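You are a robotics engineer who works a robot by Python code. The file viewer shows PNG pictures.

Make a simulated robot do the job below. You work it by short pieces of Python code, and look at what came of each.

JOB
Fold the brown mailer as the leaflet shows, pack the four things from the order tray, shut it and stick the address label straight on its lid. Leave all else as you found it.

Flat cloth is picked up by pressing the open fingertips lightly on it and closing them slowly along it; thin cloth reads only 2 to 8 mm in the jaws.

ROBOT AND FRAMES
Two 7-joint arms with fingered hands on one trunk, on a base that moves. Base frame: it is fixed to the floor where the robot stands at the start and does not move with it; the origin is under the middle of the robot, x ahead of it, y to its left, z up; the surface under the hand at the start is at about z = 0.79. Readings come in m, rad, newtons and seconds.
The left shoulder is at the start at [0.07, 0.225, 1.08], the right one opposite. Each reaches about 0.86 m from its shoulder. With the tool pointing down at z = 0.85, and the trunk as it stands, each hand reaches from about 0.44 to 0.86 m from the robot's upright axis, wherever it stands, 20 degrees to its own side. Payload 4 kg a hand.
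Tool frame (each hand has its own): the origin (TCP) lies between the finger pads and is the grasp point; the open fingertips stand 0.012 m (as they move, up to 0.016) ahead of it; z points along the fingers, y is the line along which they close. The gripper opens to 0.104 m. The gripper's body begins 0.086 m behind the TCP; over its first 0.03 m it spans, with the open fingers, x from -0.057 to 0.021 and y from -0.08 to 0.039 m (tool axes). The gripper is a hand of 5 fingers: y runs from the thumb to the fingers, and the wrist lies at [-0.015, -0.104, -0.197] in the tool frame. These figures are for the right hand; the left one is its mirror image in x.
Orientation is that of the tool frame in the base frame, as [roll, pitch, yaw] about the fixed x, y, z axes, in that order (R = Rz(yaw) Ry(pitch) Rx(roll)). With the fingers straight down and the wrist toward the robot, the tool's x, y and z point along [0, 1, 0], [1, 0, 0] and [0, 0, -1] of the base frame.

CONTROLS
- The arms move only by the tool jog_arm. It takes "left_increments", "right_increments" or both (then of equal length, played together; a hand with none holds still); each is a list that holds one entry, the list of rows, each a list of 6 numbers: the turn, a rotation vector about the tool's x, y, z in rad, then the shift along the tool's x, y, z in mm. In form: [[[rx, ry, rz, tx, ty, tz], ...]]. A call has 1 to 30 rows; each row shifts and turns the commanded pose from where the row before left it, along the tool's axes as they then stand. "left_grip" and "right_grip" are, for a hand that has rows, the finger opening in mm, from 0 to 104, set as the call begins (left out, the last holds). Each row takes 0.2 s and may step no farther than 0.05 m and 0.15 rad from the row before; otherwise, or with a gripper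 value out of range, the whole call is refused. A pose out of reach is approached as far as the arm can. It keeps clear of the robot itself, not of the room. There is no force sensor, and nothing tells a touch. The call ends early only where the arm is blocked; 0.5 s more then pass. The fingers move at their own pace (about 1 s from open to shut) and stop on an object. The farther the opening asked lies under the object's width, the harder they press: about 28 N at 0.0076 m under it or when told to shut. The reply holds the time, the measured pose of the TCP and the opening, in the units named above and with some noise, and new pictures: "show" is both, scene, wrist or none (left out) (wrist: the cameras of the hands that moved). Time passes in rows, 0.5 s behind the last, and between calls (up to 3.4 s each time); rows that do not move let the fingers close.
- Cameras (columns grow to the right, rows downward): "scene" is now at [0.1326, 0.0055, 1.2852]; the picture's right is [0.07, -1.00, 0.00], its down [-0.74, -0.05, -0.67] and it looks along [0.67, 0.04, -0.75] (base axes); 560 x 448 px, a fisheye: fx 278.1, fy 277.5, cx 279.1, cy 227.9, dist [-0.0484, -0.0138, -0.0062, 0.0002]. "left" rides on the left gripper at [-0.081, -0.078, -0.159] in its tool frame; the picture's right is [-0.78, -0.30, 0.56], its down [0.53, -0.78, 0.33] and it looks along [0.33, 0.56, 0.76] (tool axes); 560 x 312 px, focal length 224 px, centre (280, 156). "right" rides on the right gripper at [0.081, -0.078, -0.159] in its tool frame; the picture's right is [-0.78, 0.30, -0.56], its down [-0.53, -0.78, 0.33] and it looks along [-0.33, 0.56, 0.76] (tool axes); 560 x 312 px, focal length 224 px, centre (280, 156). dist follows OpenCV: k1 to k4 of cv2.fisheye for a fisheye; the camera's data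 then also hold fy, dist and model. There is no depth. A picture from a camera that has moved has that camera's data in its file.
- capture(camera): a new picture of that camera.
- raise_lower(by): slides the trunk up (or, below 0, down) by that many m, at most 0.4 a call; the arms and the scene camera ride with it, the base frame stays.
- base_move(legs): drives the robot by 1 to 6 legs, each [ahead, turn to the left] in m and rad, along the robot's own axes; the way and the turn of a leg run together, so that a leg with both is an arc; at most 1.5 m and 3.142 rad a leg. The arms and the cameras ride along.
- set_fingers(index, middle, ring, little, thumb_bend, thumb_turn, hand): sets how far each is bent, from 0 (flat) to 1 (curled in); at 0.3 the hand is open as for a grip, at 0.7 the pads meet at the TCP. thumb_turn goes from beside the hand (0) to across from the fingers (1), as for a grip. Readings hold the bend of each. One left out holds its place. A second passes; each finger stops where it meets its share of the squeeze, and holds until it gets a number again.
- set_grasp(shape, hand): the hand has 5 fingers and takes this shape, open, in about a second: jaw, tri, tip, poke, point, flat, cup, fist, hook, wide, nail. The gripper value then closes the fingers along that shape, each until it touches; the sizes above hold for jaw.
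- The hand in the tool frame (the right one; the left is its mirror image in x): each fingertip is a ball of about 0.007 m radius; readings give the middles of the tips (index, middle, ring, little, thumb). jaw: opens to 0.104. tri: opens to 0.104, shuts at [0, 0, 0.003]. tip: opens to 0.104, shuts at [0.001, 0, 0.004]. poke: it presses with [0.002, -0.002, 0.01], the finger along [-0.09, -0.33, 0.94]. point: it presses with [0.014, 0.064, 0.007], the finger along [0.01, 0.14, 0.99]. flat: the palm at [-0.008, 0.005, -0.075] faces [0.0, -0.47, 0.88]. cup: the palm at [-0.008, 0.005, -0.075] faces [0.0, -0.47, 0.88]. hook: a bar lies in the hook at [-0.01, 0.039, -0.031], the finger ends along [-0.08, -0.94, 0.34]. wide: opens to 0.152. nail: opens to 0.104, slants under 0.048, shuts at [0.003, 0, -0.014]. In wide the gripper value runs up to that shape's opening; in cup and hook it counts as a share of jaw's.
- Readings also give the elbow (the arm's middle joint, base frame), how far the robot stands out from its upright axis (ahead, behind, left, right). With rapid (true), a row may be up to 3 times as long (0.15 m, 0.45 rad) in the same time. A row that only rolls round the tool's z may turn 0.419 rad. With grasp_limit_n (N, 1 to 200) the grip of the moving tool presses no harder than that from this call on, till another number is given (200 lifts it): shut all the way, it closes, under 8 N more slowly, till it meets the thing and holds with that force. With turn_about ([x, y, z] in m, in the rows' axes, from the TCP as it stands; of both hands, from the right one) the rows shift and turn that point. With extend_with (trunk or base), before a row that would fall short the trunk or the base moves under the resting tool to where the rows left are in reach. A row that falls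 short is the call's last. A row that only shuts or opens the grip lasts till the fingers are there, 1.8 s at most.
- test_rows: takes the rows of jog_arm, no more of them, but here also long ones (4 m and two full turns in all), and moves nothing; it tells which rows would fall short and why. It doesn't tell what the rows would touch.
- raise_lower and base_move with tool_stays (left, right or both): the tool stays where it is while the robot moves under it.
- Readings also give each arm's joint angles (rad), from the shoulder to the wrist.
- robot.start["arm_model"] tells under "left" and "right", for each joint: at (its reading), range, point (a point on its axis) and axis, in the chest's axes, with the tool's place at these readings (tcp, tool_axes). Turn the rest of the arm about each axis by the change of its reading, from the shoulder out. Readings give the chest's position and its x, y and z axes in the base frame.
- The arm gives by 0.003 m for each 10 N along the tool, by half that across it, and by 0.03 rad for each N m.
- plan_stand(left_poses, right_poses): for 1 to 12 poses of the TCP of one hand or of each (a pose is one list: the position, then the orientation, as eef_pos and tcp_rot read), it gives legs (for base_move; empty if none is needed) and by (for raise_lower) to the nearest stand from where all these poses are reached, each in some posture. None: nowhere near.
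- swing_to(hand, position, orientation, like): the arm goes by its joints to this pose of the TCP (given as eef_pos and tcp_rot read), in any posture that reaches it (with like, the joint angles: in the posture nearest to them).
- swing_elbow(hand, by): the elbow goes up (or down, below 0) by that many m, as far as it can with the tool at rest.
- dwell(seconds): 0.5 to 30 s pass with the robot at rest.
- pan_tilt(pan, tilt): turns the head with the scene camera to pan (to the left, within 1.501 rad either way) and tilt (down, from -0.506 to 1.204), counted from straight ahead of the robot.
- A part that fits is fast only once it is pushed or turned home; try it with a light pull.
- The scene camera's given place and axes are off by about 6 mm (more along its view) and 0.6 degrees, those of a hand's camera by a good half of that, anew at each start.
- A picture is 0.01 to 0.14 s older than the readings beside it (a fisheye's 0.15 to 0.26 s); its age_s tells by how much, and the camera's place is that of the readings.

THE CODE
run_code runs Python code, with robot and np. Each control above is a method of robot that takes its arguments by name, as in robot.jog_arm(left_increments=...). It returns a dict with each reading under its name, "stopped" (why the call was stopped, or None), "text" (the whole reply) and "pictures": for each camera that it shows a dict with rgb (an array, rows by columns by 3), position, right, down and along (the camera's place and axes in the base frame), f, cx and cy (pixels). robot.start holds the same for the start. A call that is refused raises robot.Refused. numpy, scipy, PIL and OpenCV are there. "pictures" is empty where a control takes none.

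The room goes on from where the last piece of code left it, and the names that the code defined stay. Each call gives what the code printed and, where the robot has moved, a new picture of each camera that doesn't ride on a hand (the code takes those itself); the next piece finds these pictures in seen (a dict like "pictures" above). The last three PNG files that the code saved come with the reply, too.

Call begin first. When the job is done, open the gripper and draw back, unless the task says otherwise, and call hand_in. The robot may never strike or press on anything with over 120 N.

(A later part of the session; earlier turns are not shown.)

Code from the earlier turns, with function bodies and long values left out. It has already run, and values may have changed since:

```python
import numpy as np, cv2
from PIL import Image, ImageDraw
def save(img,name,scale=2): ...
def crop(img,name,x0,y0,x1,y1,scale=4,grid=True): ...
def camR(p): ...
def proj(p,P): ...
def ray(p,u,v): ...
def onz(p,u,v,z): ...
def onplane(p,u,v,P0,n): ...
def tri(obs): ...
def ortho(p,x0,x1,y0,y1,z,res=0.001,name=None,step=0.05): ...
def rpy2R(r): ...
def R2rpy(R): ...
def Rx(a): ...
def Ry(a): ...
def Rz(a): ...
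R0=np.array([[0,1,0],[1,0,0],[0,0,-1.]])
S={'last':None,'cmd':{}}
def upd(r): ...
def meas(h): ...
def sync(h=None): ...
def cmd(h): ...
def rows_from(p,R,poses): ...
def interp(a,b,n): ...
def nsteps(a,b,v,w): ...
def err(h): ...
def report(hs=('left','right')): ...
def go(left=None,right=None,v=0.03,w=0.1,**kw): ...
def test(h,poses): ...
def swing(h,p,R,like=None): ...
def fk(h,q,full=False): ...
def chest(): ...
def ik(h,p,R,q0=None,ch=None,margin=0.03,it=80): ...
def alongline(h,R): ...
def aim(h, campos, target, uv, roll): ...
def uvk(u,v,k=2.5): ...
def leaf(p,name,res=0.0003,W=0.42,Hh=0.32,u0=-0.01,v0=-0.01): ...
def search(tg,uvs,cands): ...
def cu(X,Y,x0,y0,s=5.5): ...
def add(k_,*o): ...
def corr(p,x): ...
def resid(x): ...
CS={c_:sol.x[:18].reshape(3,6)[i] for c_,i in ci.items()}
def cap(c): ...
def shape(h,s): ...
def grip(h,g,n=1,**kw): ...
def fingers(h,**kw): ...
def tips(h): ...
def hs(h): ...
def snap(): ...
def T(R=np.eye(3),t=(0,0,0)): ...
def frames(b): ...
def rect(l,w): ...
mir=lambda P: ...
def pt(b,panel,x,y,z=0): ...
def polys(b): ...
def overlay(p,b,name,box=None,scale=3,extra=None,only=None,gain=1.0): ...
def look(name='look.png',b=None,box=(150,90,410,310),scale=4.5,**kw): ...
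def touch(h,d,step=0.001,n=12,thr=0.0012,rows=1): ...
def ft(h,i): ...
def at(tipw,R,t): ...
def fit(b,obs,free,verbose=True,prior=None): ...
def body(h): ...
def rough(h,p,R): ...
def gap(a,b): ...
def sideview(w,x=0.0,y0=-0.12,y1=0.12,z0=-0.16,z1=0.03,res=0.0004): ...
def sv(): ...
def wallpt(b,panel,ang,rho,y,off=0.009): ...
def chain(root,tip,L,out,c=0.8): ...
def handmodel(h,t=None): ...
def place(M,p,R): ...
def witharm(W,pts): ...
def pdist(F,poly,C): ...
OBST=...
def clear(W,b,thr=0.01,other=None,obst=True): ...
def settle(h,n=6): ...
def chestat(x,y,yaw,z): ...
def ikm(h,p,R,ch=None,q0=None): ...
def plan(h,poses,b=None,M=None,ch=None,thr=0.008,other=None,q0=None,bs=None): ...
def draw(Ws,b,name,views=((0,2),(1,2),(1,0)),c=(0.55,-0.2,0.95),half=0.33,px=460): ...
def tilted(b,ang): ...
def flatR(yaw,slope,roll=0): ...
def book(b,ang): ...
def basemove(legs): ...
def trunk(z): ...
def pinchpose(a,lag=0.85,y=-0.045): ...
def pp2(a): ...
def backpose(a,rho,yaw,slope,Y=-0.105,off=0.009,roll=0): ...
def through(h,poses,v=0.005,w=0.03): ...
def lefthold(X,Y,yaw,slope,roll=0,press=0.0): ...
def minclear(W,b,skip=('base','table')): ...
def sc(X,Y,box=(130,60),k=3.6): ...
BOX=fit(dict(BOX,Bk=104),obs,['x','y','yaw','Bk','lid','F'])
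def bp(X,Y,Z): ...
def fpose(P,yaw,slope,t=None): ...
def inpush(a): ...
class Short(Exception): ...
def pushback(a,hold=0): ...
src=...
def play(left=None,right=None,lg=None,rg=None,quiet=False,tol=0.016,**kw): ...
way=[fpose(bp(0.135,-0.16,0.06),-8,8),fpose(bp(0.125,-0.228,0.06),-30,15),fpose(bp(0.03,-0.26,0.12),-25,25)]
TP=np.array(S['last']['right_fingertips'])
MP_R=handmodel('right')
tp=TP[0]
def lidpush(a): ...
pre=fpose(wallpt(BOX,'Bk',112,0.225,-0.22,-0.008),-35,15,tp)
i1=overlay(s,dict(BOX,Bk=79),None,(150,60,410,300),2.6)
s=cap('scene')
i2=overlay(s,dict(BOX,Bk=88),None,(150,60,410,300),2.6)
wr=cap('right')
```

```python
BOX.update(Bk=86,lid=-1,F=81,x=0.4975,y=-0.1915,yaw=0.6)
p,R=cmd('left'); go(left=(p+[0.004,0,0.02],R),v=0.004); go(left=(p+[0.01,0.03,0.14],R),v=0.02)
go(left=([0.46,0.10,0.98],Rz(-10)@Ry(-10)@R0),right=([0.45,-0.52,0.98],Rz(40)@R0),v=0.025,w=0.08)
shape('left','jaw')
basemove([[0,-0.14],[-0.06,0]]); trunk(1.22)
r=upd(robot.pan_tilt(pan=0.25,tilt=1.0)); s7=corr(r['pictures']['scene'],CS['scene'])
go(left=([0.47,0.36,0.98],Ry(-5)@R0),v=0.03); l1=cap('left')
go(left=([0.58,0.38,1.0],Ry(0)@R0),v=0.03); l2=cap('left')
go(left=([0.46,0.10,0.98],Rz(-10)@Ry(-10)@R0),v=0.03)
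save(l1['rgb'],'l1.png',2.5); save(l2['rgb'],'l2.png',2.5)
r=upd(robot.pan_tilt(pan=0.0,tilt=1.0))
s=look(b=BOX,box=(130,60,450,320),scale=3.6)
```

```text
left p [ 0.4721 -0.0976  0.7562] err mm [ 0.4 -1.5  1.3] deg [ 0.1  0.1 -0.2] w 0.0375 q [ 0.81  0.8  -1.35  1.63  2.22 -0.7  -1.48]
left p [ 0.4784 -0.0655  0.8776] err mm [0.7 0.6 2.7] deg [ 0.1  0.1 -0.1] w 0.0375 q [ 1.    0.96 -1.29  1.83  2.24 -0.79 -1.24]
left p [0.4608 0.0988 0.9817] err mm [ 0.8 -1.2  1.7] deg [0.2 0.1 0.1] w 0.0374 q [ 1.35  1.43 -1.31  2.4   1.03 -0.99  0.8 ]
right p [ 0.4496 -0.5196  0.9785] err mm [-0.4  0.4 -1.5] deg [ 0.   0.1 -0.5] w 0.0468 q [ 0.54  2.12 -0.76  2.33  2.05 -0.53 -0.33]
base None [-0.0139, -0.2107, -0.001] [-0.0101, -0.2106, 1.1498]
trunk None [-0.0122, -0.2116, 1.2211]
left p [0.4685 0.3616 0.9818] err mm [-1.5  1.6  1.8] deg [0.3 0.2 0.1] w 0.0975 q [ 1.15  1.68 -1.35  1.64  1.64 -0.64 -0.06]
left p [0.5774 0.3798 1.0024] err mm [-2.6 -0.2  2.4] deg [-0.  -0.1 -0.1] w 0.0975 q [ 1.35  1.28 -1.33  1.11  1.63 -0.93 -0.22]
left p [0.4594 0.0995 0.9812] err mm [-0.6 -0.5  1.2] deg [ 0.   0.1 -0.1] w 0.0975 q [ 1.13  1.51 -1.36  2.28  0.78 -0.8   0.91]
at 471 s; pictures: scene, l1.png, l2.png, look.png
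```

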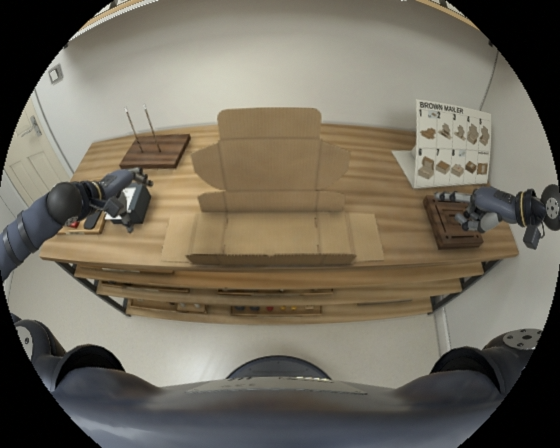

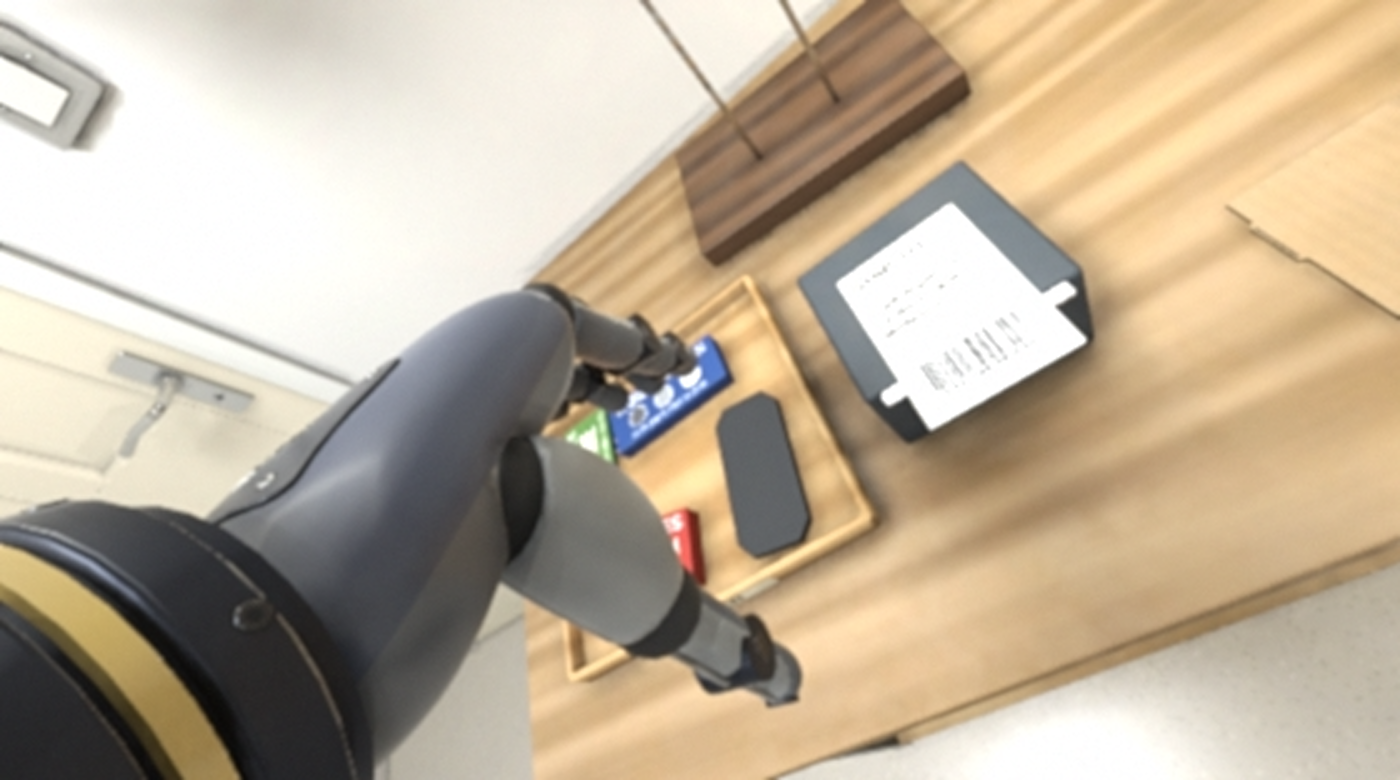

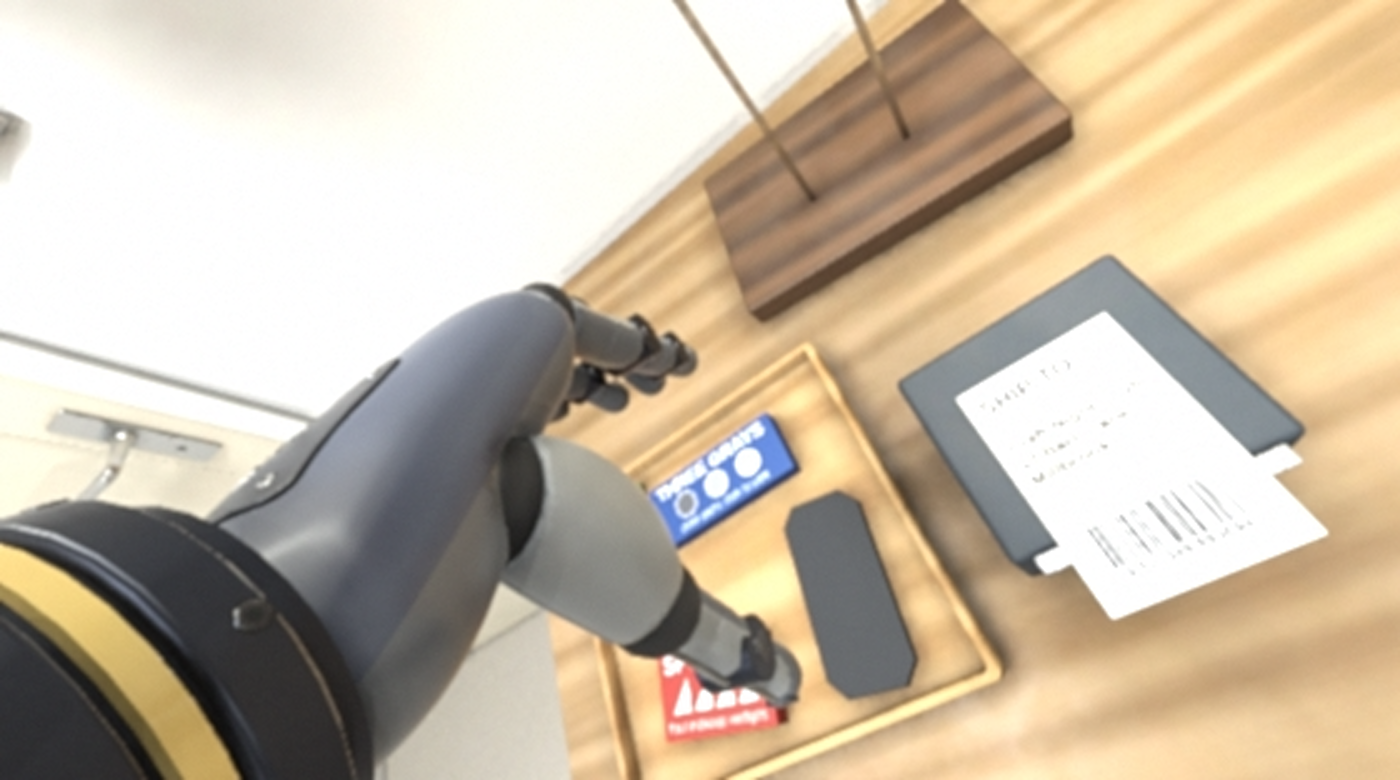

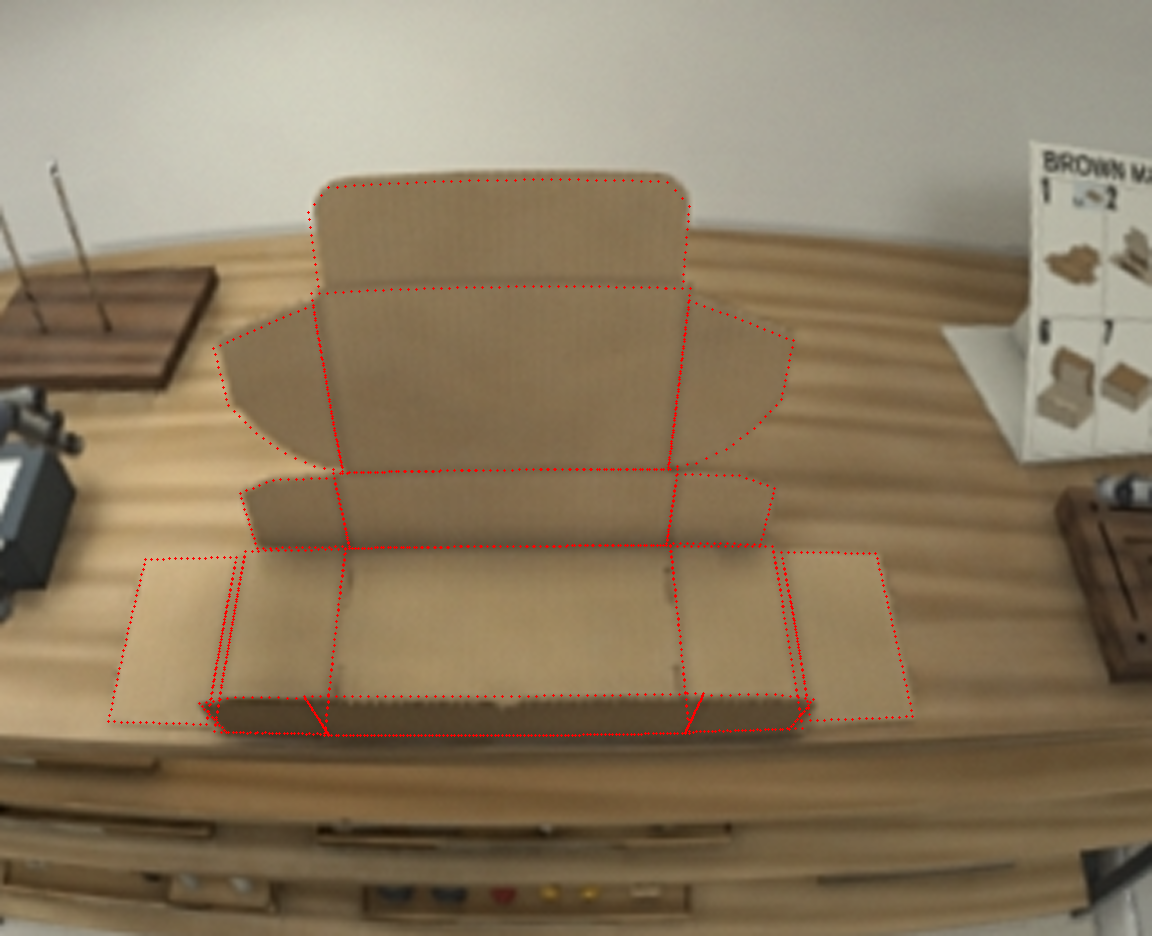

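```python
LAB={}
for nm,a_,b_ in [('fr',(951,203),(1105,311)),('fl',(836,286),(956,399)),('nl',(931,431),(1114,619)),('nr',(1089,341),(1329,534)),('pfr',(962,161),(1109,254)),('pfl',(798,283),(899,385)),('pnr',(1082,269),(1303,428)),
  ('trayNR',(874,520),(999,674)),('trayFR',(749,278),(809,346))]:
    X,e=tri([(l1,*uvk(*a_)),(l2,*uvk(*b_))]); LAB[nm]=X; print(nm,X,np.round(np.array(e)*1000,1))
OBST['printer']=((0.50,0.19,0.79),(0.655,0.31,0.885))
grip('left',104); settle('left'); hs('left'); TJ=np.array(S['last']['left_fingertips']); MJ_L=handmodel('left')
RD=Rz(-90+BOX['yaw']+3)@Rx(-6)@R0
def dragpose(X):
    tt=TJ@RD.T; p=bp(X,0.0,0.014); m=(tt[0]+tt[4])/2; return (p-m,RD)
print(dragpose(-0.073)[0]+TJ@RD.T-bp(0,0,0))
plan('left',[(dragpose(-0.05)[0]+[0,0,0.12],RD),dragpose(-0.05),dragpose(-0.073)],b=BOX,M=MJ_L,thr=0.01)
plan('left',[dragpose(-0.11)],b=dict(BOX,x=BOX['x']-0.037),M=MJ_L,thr=0.005);
```

```text
fr [0.6212 0.2183 0.8634] [0.4 0.4]
fl [0.62   0.2964 0.8628] [0.9 0.9]
nl [0.5044 0.2949 0.8625] [0.6 0.6]
nr [0.5049 0.2174 0.8629] [0.1 0.1]
pfr [0.6482 0.1976 0.8586] [0.1 0.1]
pfl [0.6461 0.3168 0.8579] [0.6 0.6]
pnr [0.5405 0.1971 0.8599] [0. 0.]
trayNR [0.5013 0.3553 0.7996] [0.2 0.2]
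trayFR [0.7391 0.3592 0.8031] [0. 0.]
jaw 0.0975 [0.31, 0.3, 0.3, 0.3, 0.34, 0.97] 
   [[-0.0063, 0.0568, 0.0035], [0.0107, 0.0601, 0.004], [0.0284, 0.0592, 0.0003], [0.0428, 0.057, -0.0188], [0.0001, -0.0604, 0.0025]]
[[-0.0725 -0.0595  0.0138]
 [-0.0555 -0.0617  0.0116]
 [-0.0376 -0.0597  0.0134]
 [-0.0215 -0.0564  0.0309]
 [-0.0734  0.0579  0.0142]]
0 [ 0.451 -0.194  0.928] ik 0.0 [ 1.27  0.6  -1.48  1.74  1.68 -0.98 -0.46] []
1 [ 0.451 -0.194  0.808] ik 0.0 [ 1.08  0.54 -1.55  1.56  1.62 -0.82 -0.64] [(3.1, 'middletip', 'base'), (4.9, 'ringtip', 'base'), (5.2, 'thumbtip', 'base'), (5.3, 'indextip', 'base'), (5.6, 'middletip', 'table'), (7.4, 'ringtip', 'table'), (7.7, 'thumbtip', 'table')]
2 [ 0.428 -0.194  0.808] ik 0.0 [ 1.07  0.57 -1.58  1.65  1.56 -0.79 -0.56] [(2.3, 'thumb', 'F'), (2.3, 'thumbtip', 'F'), (2.4, 'indextip', 'F'), (3.1, 'middletip', 'base'), (4.1, 'index', 'F'), (4.9, 'ringtip', 'base'), (5.2, 'thumbtip', 'base')]
0 [ 0.391 -0.194  0.808] ik 0.0 [ 1.14  0.61 -1.72  1.78  1.48 -0.69 -0.42] [(2.3, 'thumb', 'F'), (2.3, 'thumbtip', 'F'), (2.4, 'indextip', 'F'), (3.1, 'middletip', 'base'), (4.0, 'index', 'F'), (4.9, 'ringtip', 'base')]
at 474 s; pictures: scene
```

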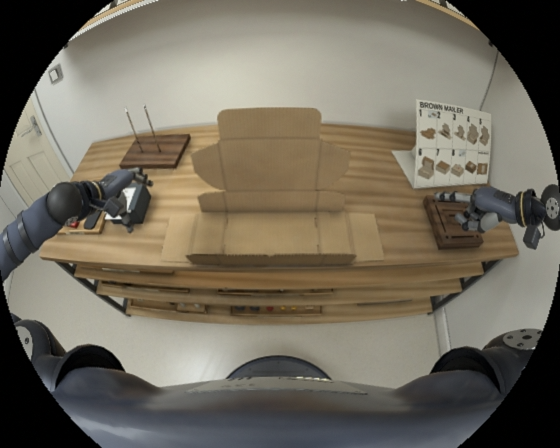

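```python
d0=dragpose(-0.045)
go(left=(d0[0]+[0,0.04,0.15],RD),v=0.03,w=0.1)
go(left=(d0[0]+[0,0,0.10],RD),v=0.02); go(left=d0,v=0.015)
go(left=dragpose(-0.113),v=0.004)
BOX['x']-=0.037
go(left=(cmd('left')[0]+[0.02,0,0.01],None),v=0.008)
grip('left',50); settle('left')
RL=Rz(-88+BOX['yaw'])@R0; c0=bp(-0.012,0.025,0)
go(left=(np.r_[c0[:2],0.812],RL),v=0.01); go(left=(np.r_[c0[:2],0.797],RL),v=0.003); print(tips('left'))
s=look(b=BOX,box=(130,80,450,320),scale=3.6)
wl=cap('left'); overlay(wl,BOX,'w.png',scale=2.5);
```

```text
left p [ 0.4542 -0.1543  0.9586] err mm [-1.8 -0.7  0.4] deg [ 0.1  0.1 -0.2] w 0.0975 q [ 1.34  0.71 -1.47  1.78  1.79 -1.03 -0.52]
left p [ 0.4546 -0.1946  0.9092] err mm [-1.4 -1.   1. ] deg [ 0.1  0.1 -0.2] w 0.0975 q [ 1.27  0.59 -1.52  1.7   1.7  -0.94 -0.5 ]
left p [ 0.4556 -0.1929  0.8097] err mm [-0.4  0.7  1.5] deg [ 0.1  0.1 -0.2] w 0.0975 q [ 1.11  0.53 -1.58  1.54  1.66 -0.82 -0.66]
left p [ 0.3862 -0.1943  0.81  ] err mm [-1.8 -0.   1.8] deg [ 0.1  0.  -0.2] w 0.0975 q [ 1.1   0.63 -1.66  1.81  1.45 -0.74 -0.41]
left p [ 0.4078 -0.1951  0.8192] err mm [-0.2 -0.8  1. ] deg [ 0.1  0.1 -0.2] w 0.0975 q [ 1.12  0.61 -1.63  1.75  1.52 -0.77 -0.47]
left p [ 0.4486 -0.165   0.8122] err mm [0.4 1.6 0.2] deg [ 0.1  0.2 -0. ] w 0.0497 q [ 1.11  0.64 -1.6   1.68  1.54 -0.75 -0.63]
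left p [ 0.4479 -0.1674  0.8054] err mm [-0.3 -0.8  8.4] deg [-0.1  0.1  0.2] w 0.0497 q [ 1.09  0.63 -1.6   1.66  1.54 -0.74 -0.64]
[[ 0.4433 -0.1992  0.8016]
 [ 0.4609 -0.1987  0.8012]
 [ 0.4767 -0.1996  0.805 ]
 [ 0.4912 -0.2007  0.8175]
 [ 0.4451 -0.133   0.8025]]
at 493 s; pictures: scene, look.png, w.png
```

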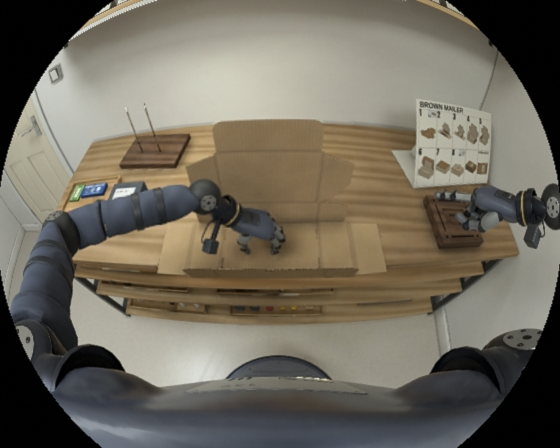

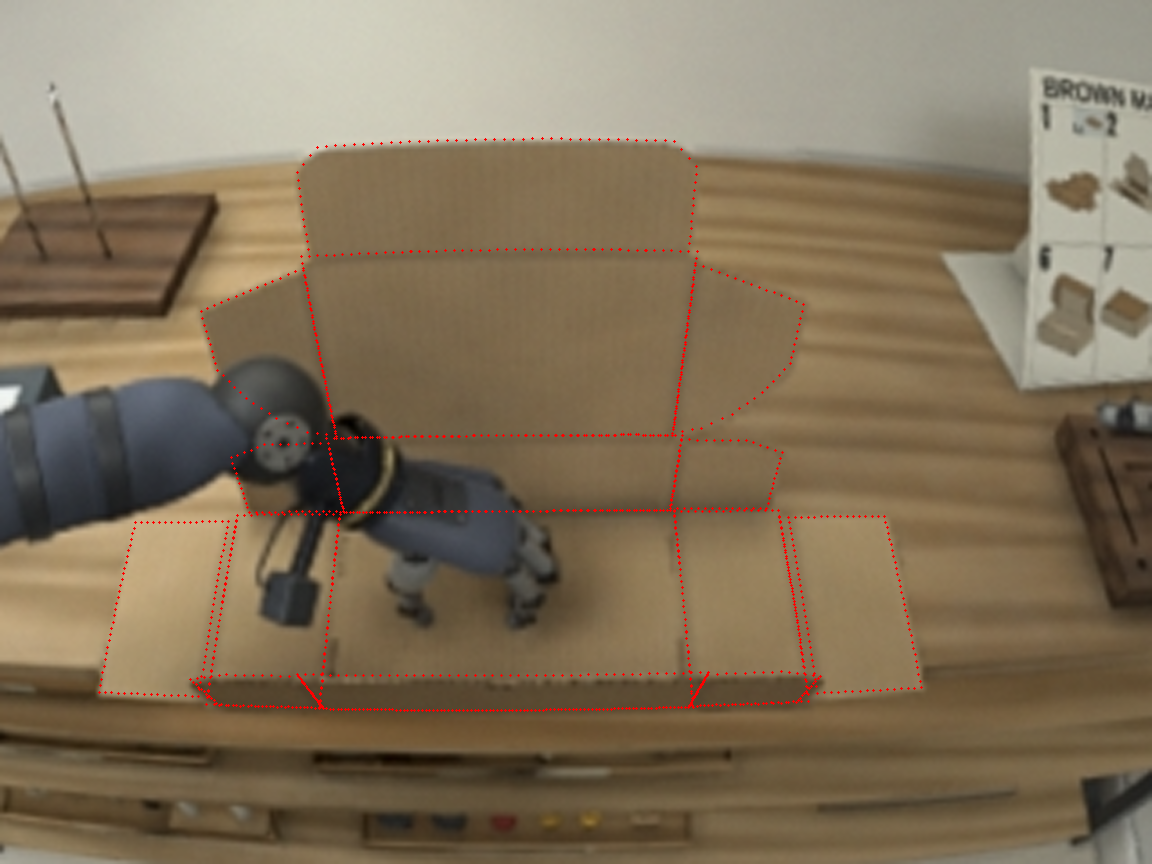

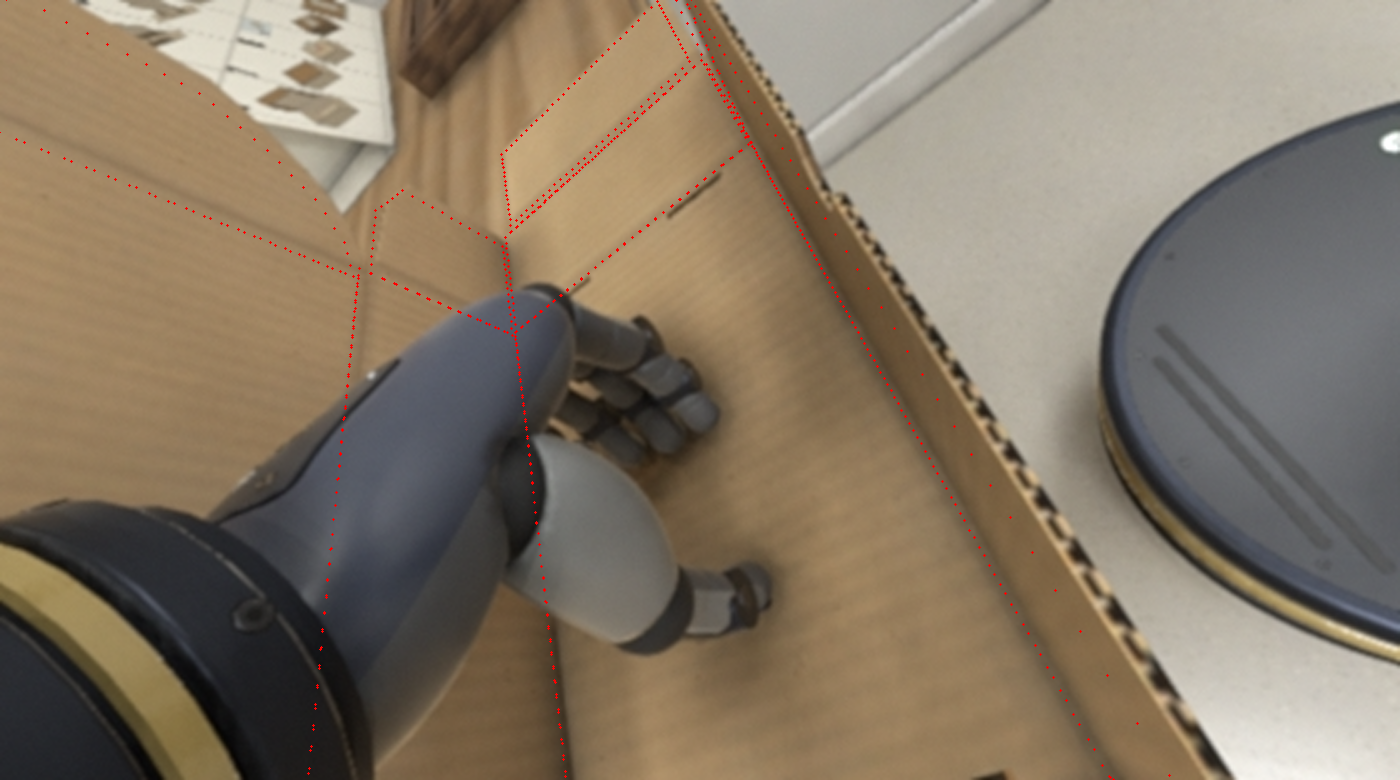

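```python
BOX.update(x=0.459,y=-0.192,yaw=0.5,F=77,Bk=86)
WL=place(handmodel('left'),*meas('left'))
def ppose(h,P,yaw,slope,t):
    sg=1 if h=='right' else -1
    return at(P,flatR(sg*(90+yaw)+BOX['yaw'],slope),t)
def frontpush(a,Y=0.132): return ppose('right',wallpt(BOX,'F',a,0.066,Y,0.008),-32,20,tp)
As=(65,77,90,103)
plan('right',[frontpush(a_) for a_ in As],bs=[dict(BOX,F=max(77,a_)) for a_ in As],M=MP_R,other=WL)
def earpt(b,ear,e,r=0.06,z=0.03,off=0.0085):
    sg=1 if ear in('eFL','eBR') else -1
    return pt(dict(b,**{ear:e}),ear,r,sg*z,-off)
B1=dict(BOX,F=90)
Es=(-10,0,30,60,90,120,140)
for ear,yaws in (('eFR',(-15,-15,-15,-10,-5,0,5)),('eBR',(0,0,0,0,-5,-10,-15))):
    print(ear)
    plan('right',[ppose('right',earpt(B1,ear,e_),y_,22,tp) for e_,y_ in zip(Es,yaws)],bs=[dict(B1,**{ear:max(0,e_)}) for e_ in Es],M=MP_R,other=WL)
```

```text
0 [ 0.307 -0.405  0.816] ik 0.0 [ 0.14  1.32 -0.93  2.27  0.89 -0.41 -0.09] []
1 [ 0.319 -0.405  0.822] ik 0.0 [ 0.19  1.31 -0.93  2.25  0.96 -0.44 -0.13] [(-0.5, 'index', 'eFR'), (-0.5, 'indextip', 'eFR'), (2.1, 'indextip', 'F'), (5.0, 'index', 'F')]
2 [ 0.334 -0.405  0.826] ik 0.0 [ 0.24  1.29 -0.94  2.23  1.03 -0.47 -0.18] [(-0.5, 'indextip', 'eFR'), (1.3, 'index', 'eFR'), (2.1, 'indextip', 'F'), (6.1, 'index', 'F')]
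3 [ 0.349 -0.405  0.826] ik 0.0 [ 0.28  1.26 -0.94  2.19  1.09 -0.5  -0.22] [(-0.5, 'indextip', 'eFR'), (2.1, 'indextip', 'F'), (2.9, 'index', 'eFR'), (7.3, 'index', 'F')]
eFR
0 [ 0.348 -0.464  0.793] ik 0.0 [ 0.3   1.27 -0.92  1.94  1.79 -0.65 -1.14] []
1 [ 0.359 -0.466  0.793] ik 0.0 [ 0.32  1.25 -0.91  1.9   1.79 -0.68 -1.15] [(0.0, 'indextip', 'eFR'), (0.4, 'index', 'eFR')]
2 [ 0.39  -0.462  0.793] ik 0.0 [ 0.39  1.16 -0.91  1.82  1.77 -0.76 -1.13] [(-0.0, 'indextip', 'eFR'), (2.4, 'index', 'eFR')]
3 [ 0.422 -0.443  0.793] ik 0.0 [ 0.5   1.03 -0.91  1.7   1.75 -0.91 -1.18] [(-0.0, 'indextip', 'eFR'), (3.6, 'index', 'eFR')]
4 [ 0.442 -0.414  0.793] ik 0.0 [ 0.58  0.92 -0.94  1.62  1.72 -1.   -1.2 ] [(0.0, 'indextip', 'eFR'), (3.9, 'index', 'eFR')]
5 [ 0.446 -0.383  0.793] ik 0.0 [ 0.63  0.83 -0.98  1.59  1.69 -1.05 -1.21] [(0.0, 'indextip', 'eFR'), (3.5, 'index', 'eFR')]
6 [ 0.442 -0.363  0.793] ik 0.0 [ 0.66  0.78 -1.    1.57  1.68 -1.1  -1.24] [(-0.0, 'indextip', 'eFR'), (2.8, 'index', 'eFR')]
eBR
0 [ 0.575 -0.462  0.792] ik 0.0 [ 0.84  0.52 -0.7   0.79  1.59 -1.43 -1.64] []
1 [ 0.565 -0.464  0.792] ik 0.0 [ 0.81  0.55 -0.69  0.87  1.6  -1.43 -1.61] [(-1.1, 'index', 'eBR'), (-0.0, 'indextip', 'eBR')]
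2 [ 0.534 -0.461  0.795] ik 0.0 [ 0.7   0.64 -0.68  1.09  1.62 -1.39 -1.51] [(-0.0, 'indextip', 'eBR'), (1.5, 'index', 'eBR')]
3 [ 0.509 -0.442  0.796] ik 0.0 [ 0.62  0.68 -0.67  1.26  1.61 -1.35 -1.42] [(-0.0, 'indextip', 'eBR'), (3.2, 'index', 'eBR')]
4 [ 0.488 -0.414  0.797] ik 0.0 [ 0.53  0.71 -0.67  1.44  1.56 -1.23 -1.24] [(-0.0, 'indextip', 'eBR'), (3.9, 'index', 'eBR')]
5 [ 0.484 -0.383  0.797] ik 0.0 [ 0.51  0.7  -0.69  1.53  1.48 -1.14 -1.07] [(-0.0, 'indextip', 'eBR'), (3.8, 'index', 'eBR')]
6 [ 0.487 -0.364  0.796] ik 0.0 [ 0.49  0.68 -0.7   1.57  1.39 -1.07 -0.94] [(0.0, 'indextip', 'eBR'), (3.4, 'index', 'eBR')]
at 493 s; pictures: none, as the robot has not moved
```

```python
f0=frontpush(62)
way=[(f0[0]+[-0.0,-0.08,0.12],f0[1]),(f0[0]+[-0.005,-0.03,0.0],f0[1]),f0]
print(test('right',way+[frontpush(105)]))
play(right=through('right',way,v=0.02,w=0.08))
def dofront(a):
    play(right=through('right',[frontpush(a_) for a_ in np.linspace(75,a,4)],v=0.004),quiet=True)
    wl=cap('left'); i1=overlay(wl,dict(BOX,F=a),None,scale=2)
    play(right=through('right',[frontpush(a_) for a_ in np.linspace(a,68,4)],v=0.005),quiet=True)
    wl=cap('left'); i2=overlay(wl,dict(BOX,F=90),None,scale=2)
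    Image.fromarray(np.vstack([i1,i2])).save('w.png')
dofront(104)
wr=cap('right'); overlay(wr,dict(BOX,F=90),'wr.png',scale=2.5);
```

```text
every row is in reach
right fingertips at the last pose, as now bent (base frame): [[0.388, -0.324, 0.858], [0.352, -0.422, 0.883], [0.364, -0.432, 0.888], [0.373, -0.44, 0.892], [0.35, -0.372, 0.858]]
right p [ 0.3044 -0.4037  0.8151] err mm [0.5 1.3 0.6] deg [-0.2 -0.   0.2] w 0.0468 q [ 0.27  1.34 -1.09  2.27  0.82 -0.38 -0.  ]
at 503 s; pictures: scene, w.png, wr.png
```

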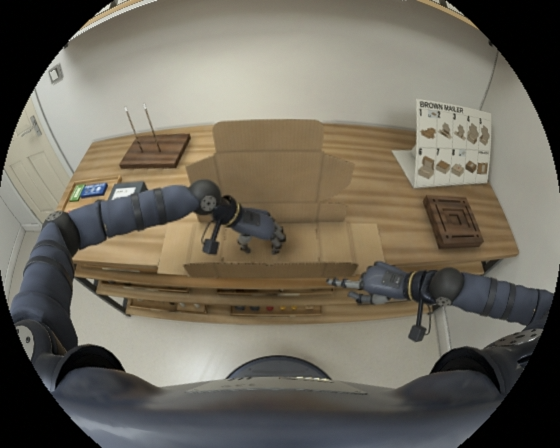

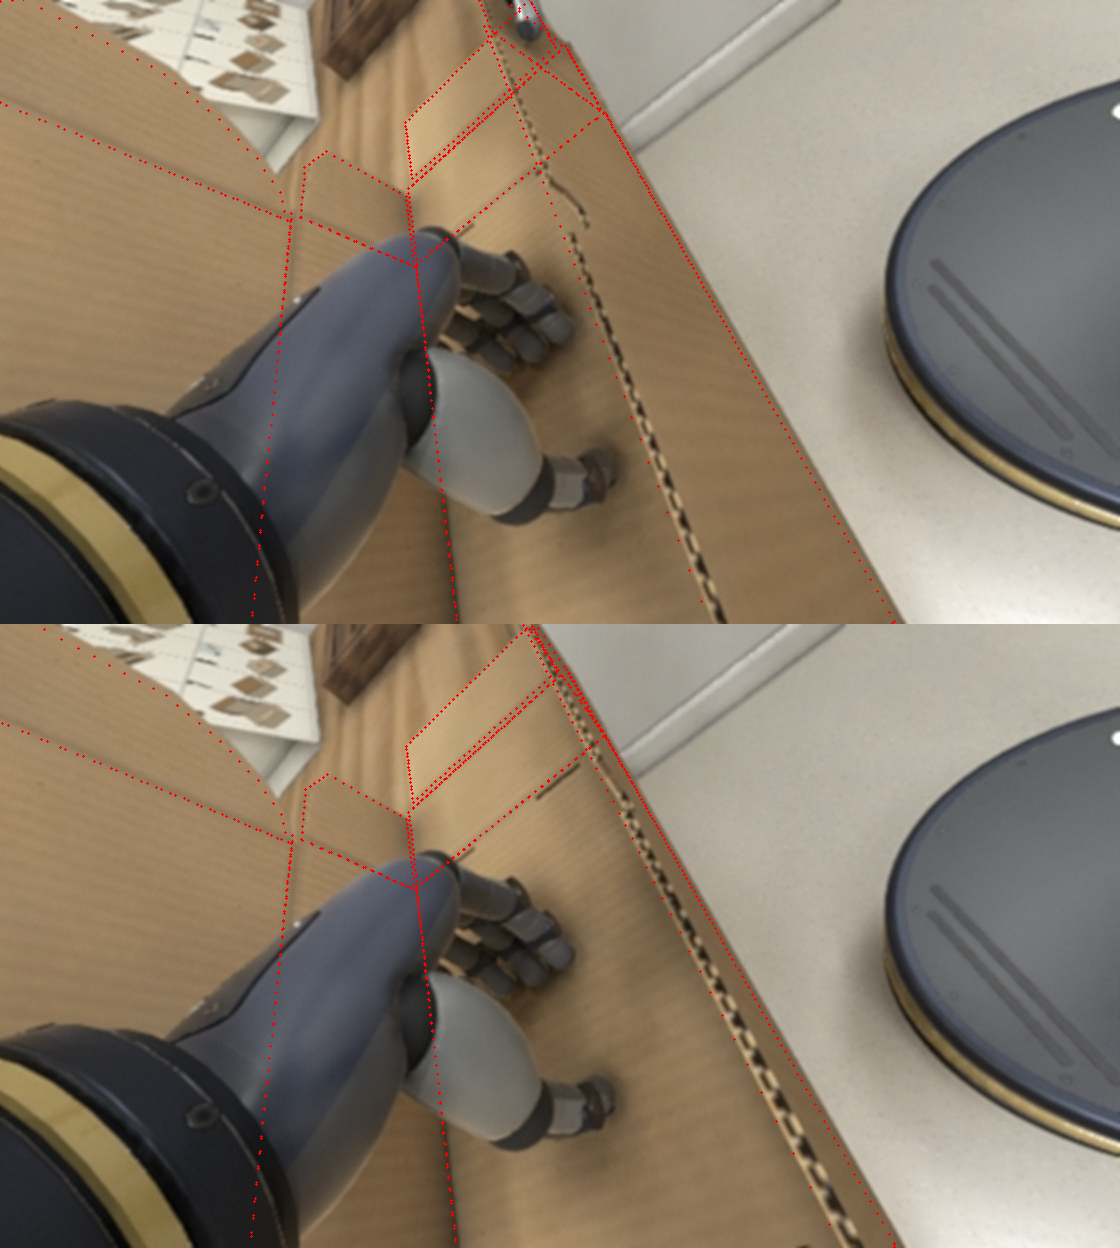

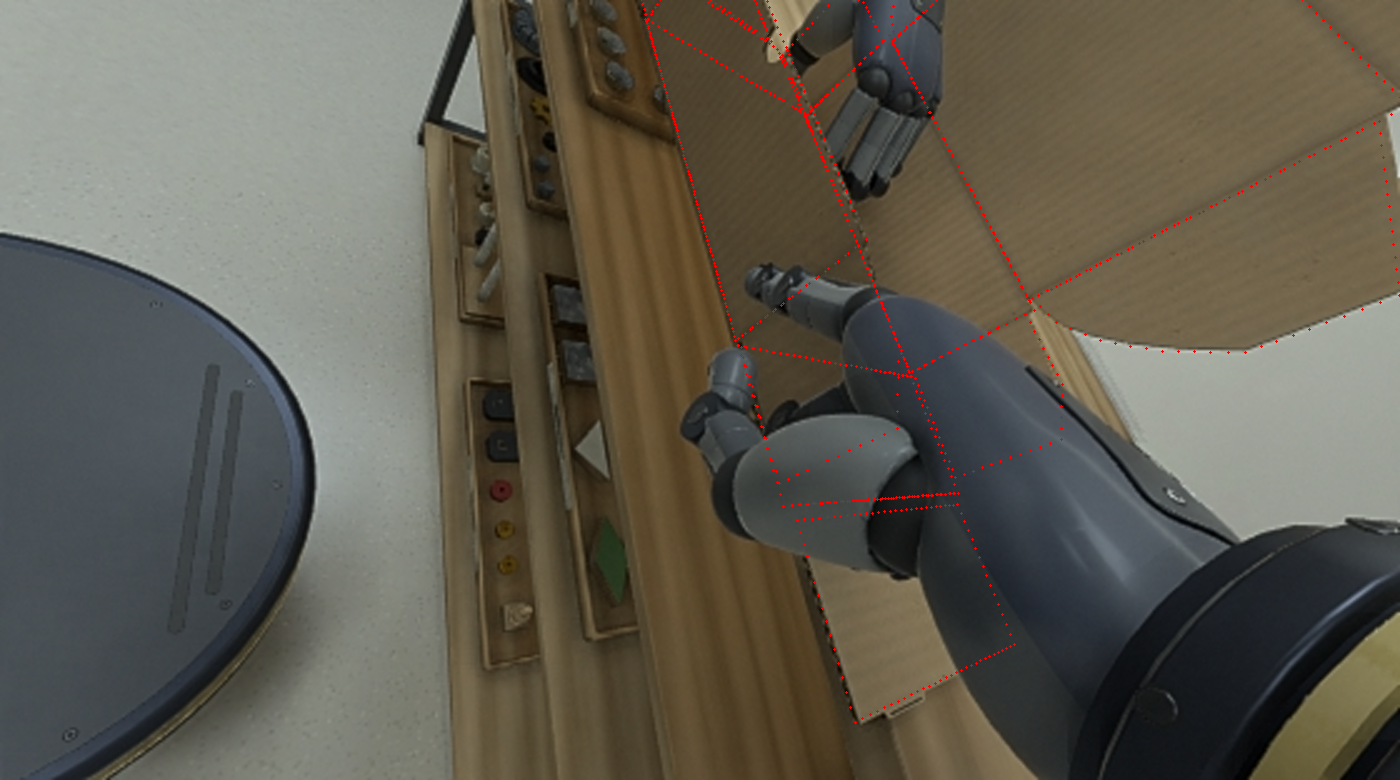

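```python
BOX.update(F=89.5,x=0.4585)
EYAW={'F':([-10,30,60,90,120,140],[-15,-15,-10,-5,0,5]),'B':([-10,30,60,90,120,140],[3,3,0,-5,-10,-15])}
def earpose(h,ear,e,t,r=0.06,z=0.03):
    return ppose(h,earpt(BOX,ear,e,r,z),np.interp(e,*EYAW[ear[1]]),22,t)
def doear(h,ear,e0,e1,back,t,z=0.03):
    o='left' if h=='right' else 'right'
    play(**{h:through(h,[earpose(h,ear,e_,t,z=z) for e_ in np.linspace(e0,e1,max(2,int(abs(e1-e0)/8)))],v=0.0045)},quiet=True)
    w1=cap(o); s1_=cap('scene')
    play(**{h:through(h,[earpose(h,ear,e_,t,z=z) for e_ in np.linspace(e1,back,max(2,int(abs(e1-back)/10)))],v=0.007)},quiet=True)
    w2=cap(o); s2_=cap('scene')
    Ba=dict(BOX,**{ear:e1}); Bb=dict(BOX,**{ear:90})
    Image.fromarray(np.vstack([overlay(w1,Ba,None,scale=2),overlay(w2,Bb,None,scale=2)])).save('w.png')
    bx=(270,170,400,290) if h=='right' else (140,170,270,290)
    Image.fromarray(np.hstack([overlay(s1_,Ba,None,bx,5),overlay(s2_,Bb,None,bx,5)])).save('look.png')
    return w2,s2_
play(right=through('right',[earpose('right','eFR',-15,tp)],v=0.01))
w2,s2_=doear('right','eFR',-5,130,60,tp)
```

```text
right p [ 0.3418 -0.4619  0.7941] err mm [-0.8 -0.2  1.3] deg [-0.1  0.   0.2] w 0.0429 q [ 0.48  1.31 -1.15  1.96  1.84 -0.57 -1.16]
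at 519 s; pictures: scene, w.png, look.png
```

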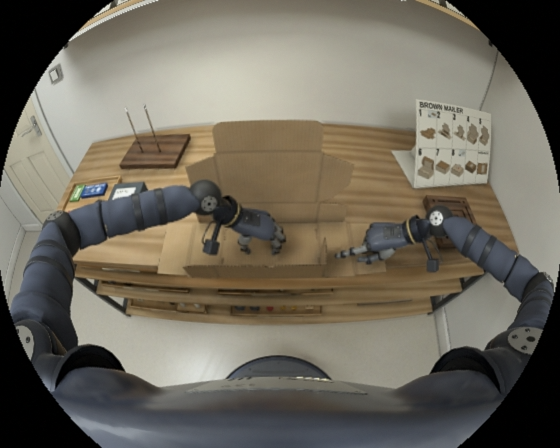

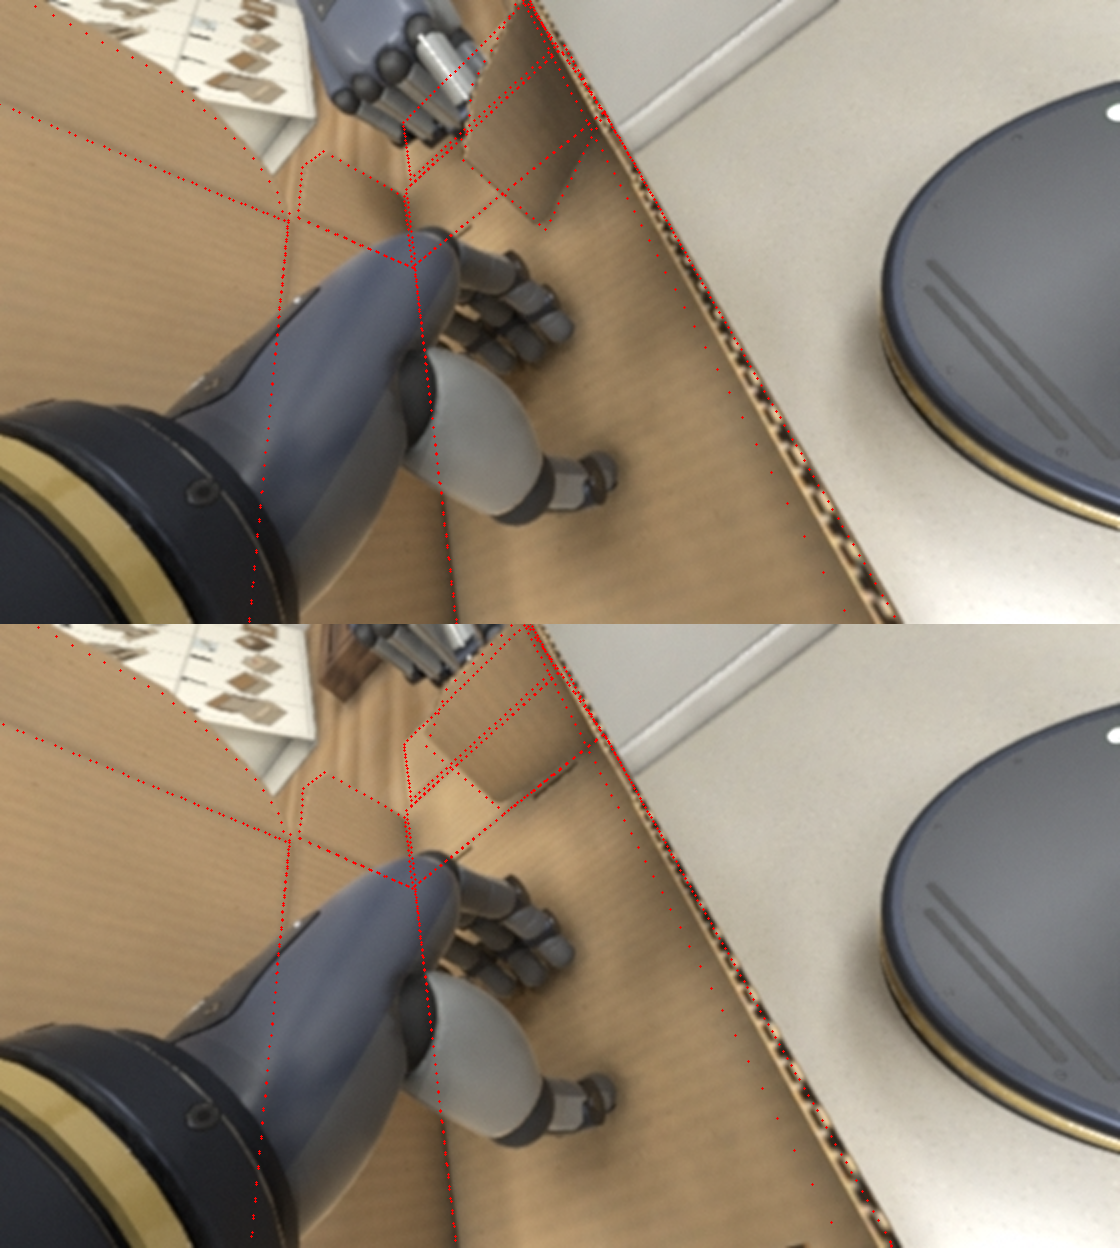

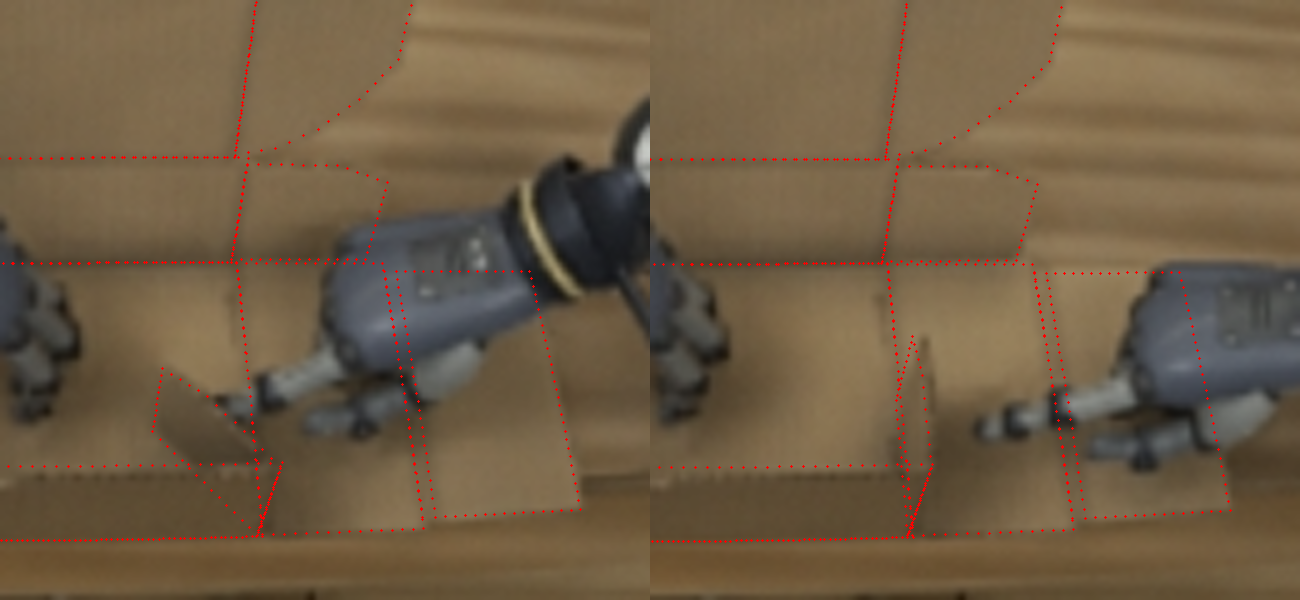

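```python
BOX.update(F=87)
play(right=through('right',[earpose('right','eFR',e_,tp,z=0.026) for e_ in (70,90,105,120,130,138)],v=0.005),quiet=True)
play(right=through('right',[earpose('right','eFR',e_,tp,z=0.026) for e_ in (125,110,90,70)],v=0.007),quiet=True)
BOX.update(eFR=90)
way=[ppose('right',bp(-0.01,-0.225,0.035),-5,22,tp),ppose('right',bp(0.105,-0.225,0.035),-5,22,tp),earpose('right','eBR',-12,tp)]
plan('right',way,b=BOX,M=MP_R); print(test('right',way))
play(right=through('right',way,v=0.012))
w2,s2_=doear('right','eBR',-5,137,60,tp,z=0.027)
```

```text
0 [ 0.454 -0.506  0.798] ik 0.0 [ 0.69  1.05 -1.07  1.45  2.   -1.05 -1.49] []
1 [ 0.569 -0.505  0.798] ik 0.0 [ 0.94  0.7  -1.07  0.84  1.95 -1.28 -1.65] []
2 [ 0.581 -0.46   0.792] ik 0.0 [ 1.    0.55 -1.1   0.69  1.92 -1.35 -1.74] []
every row is in reach
right fingertips at the last pose, as now bent (base frame): [[0.564, -0.376, 0.816], [0.592, -0.472, 0.849], [0.607, -0.474, 0.855], [0.619, -0.474, 0.859], [0.562, -0.433, 0.823]]
right p [ 0.5826 -0.459   0.7933] err mm [1.4 1.3 1.8] deg [-0.2 -0.1  0. ] w 0.0427 q [ 1.    0.54 -1.09  0.7   1.91 -1.35 -1.74]
at 546 s; pictures: scene, w.png, look.png
```

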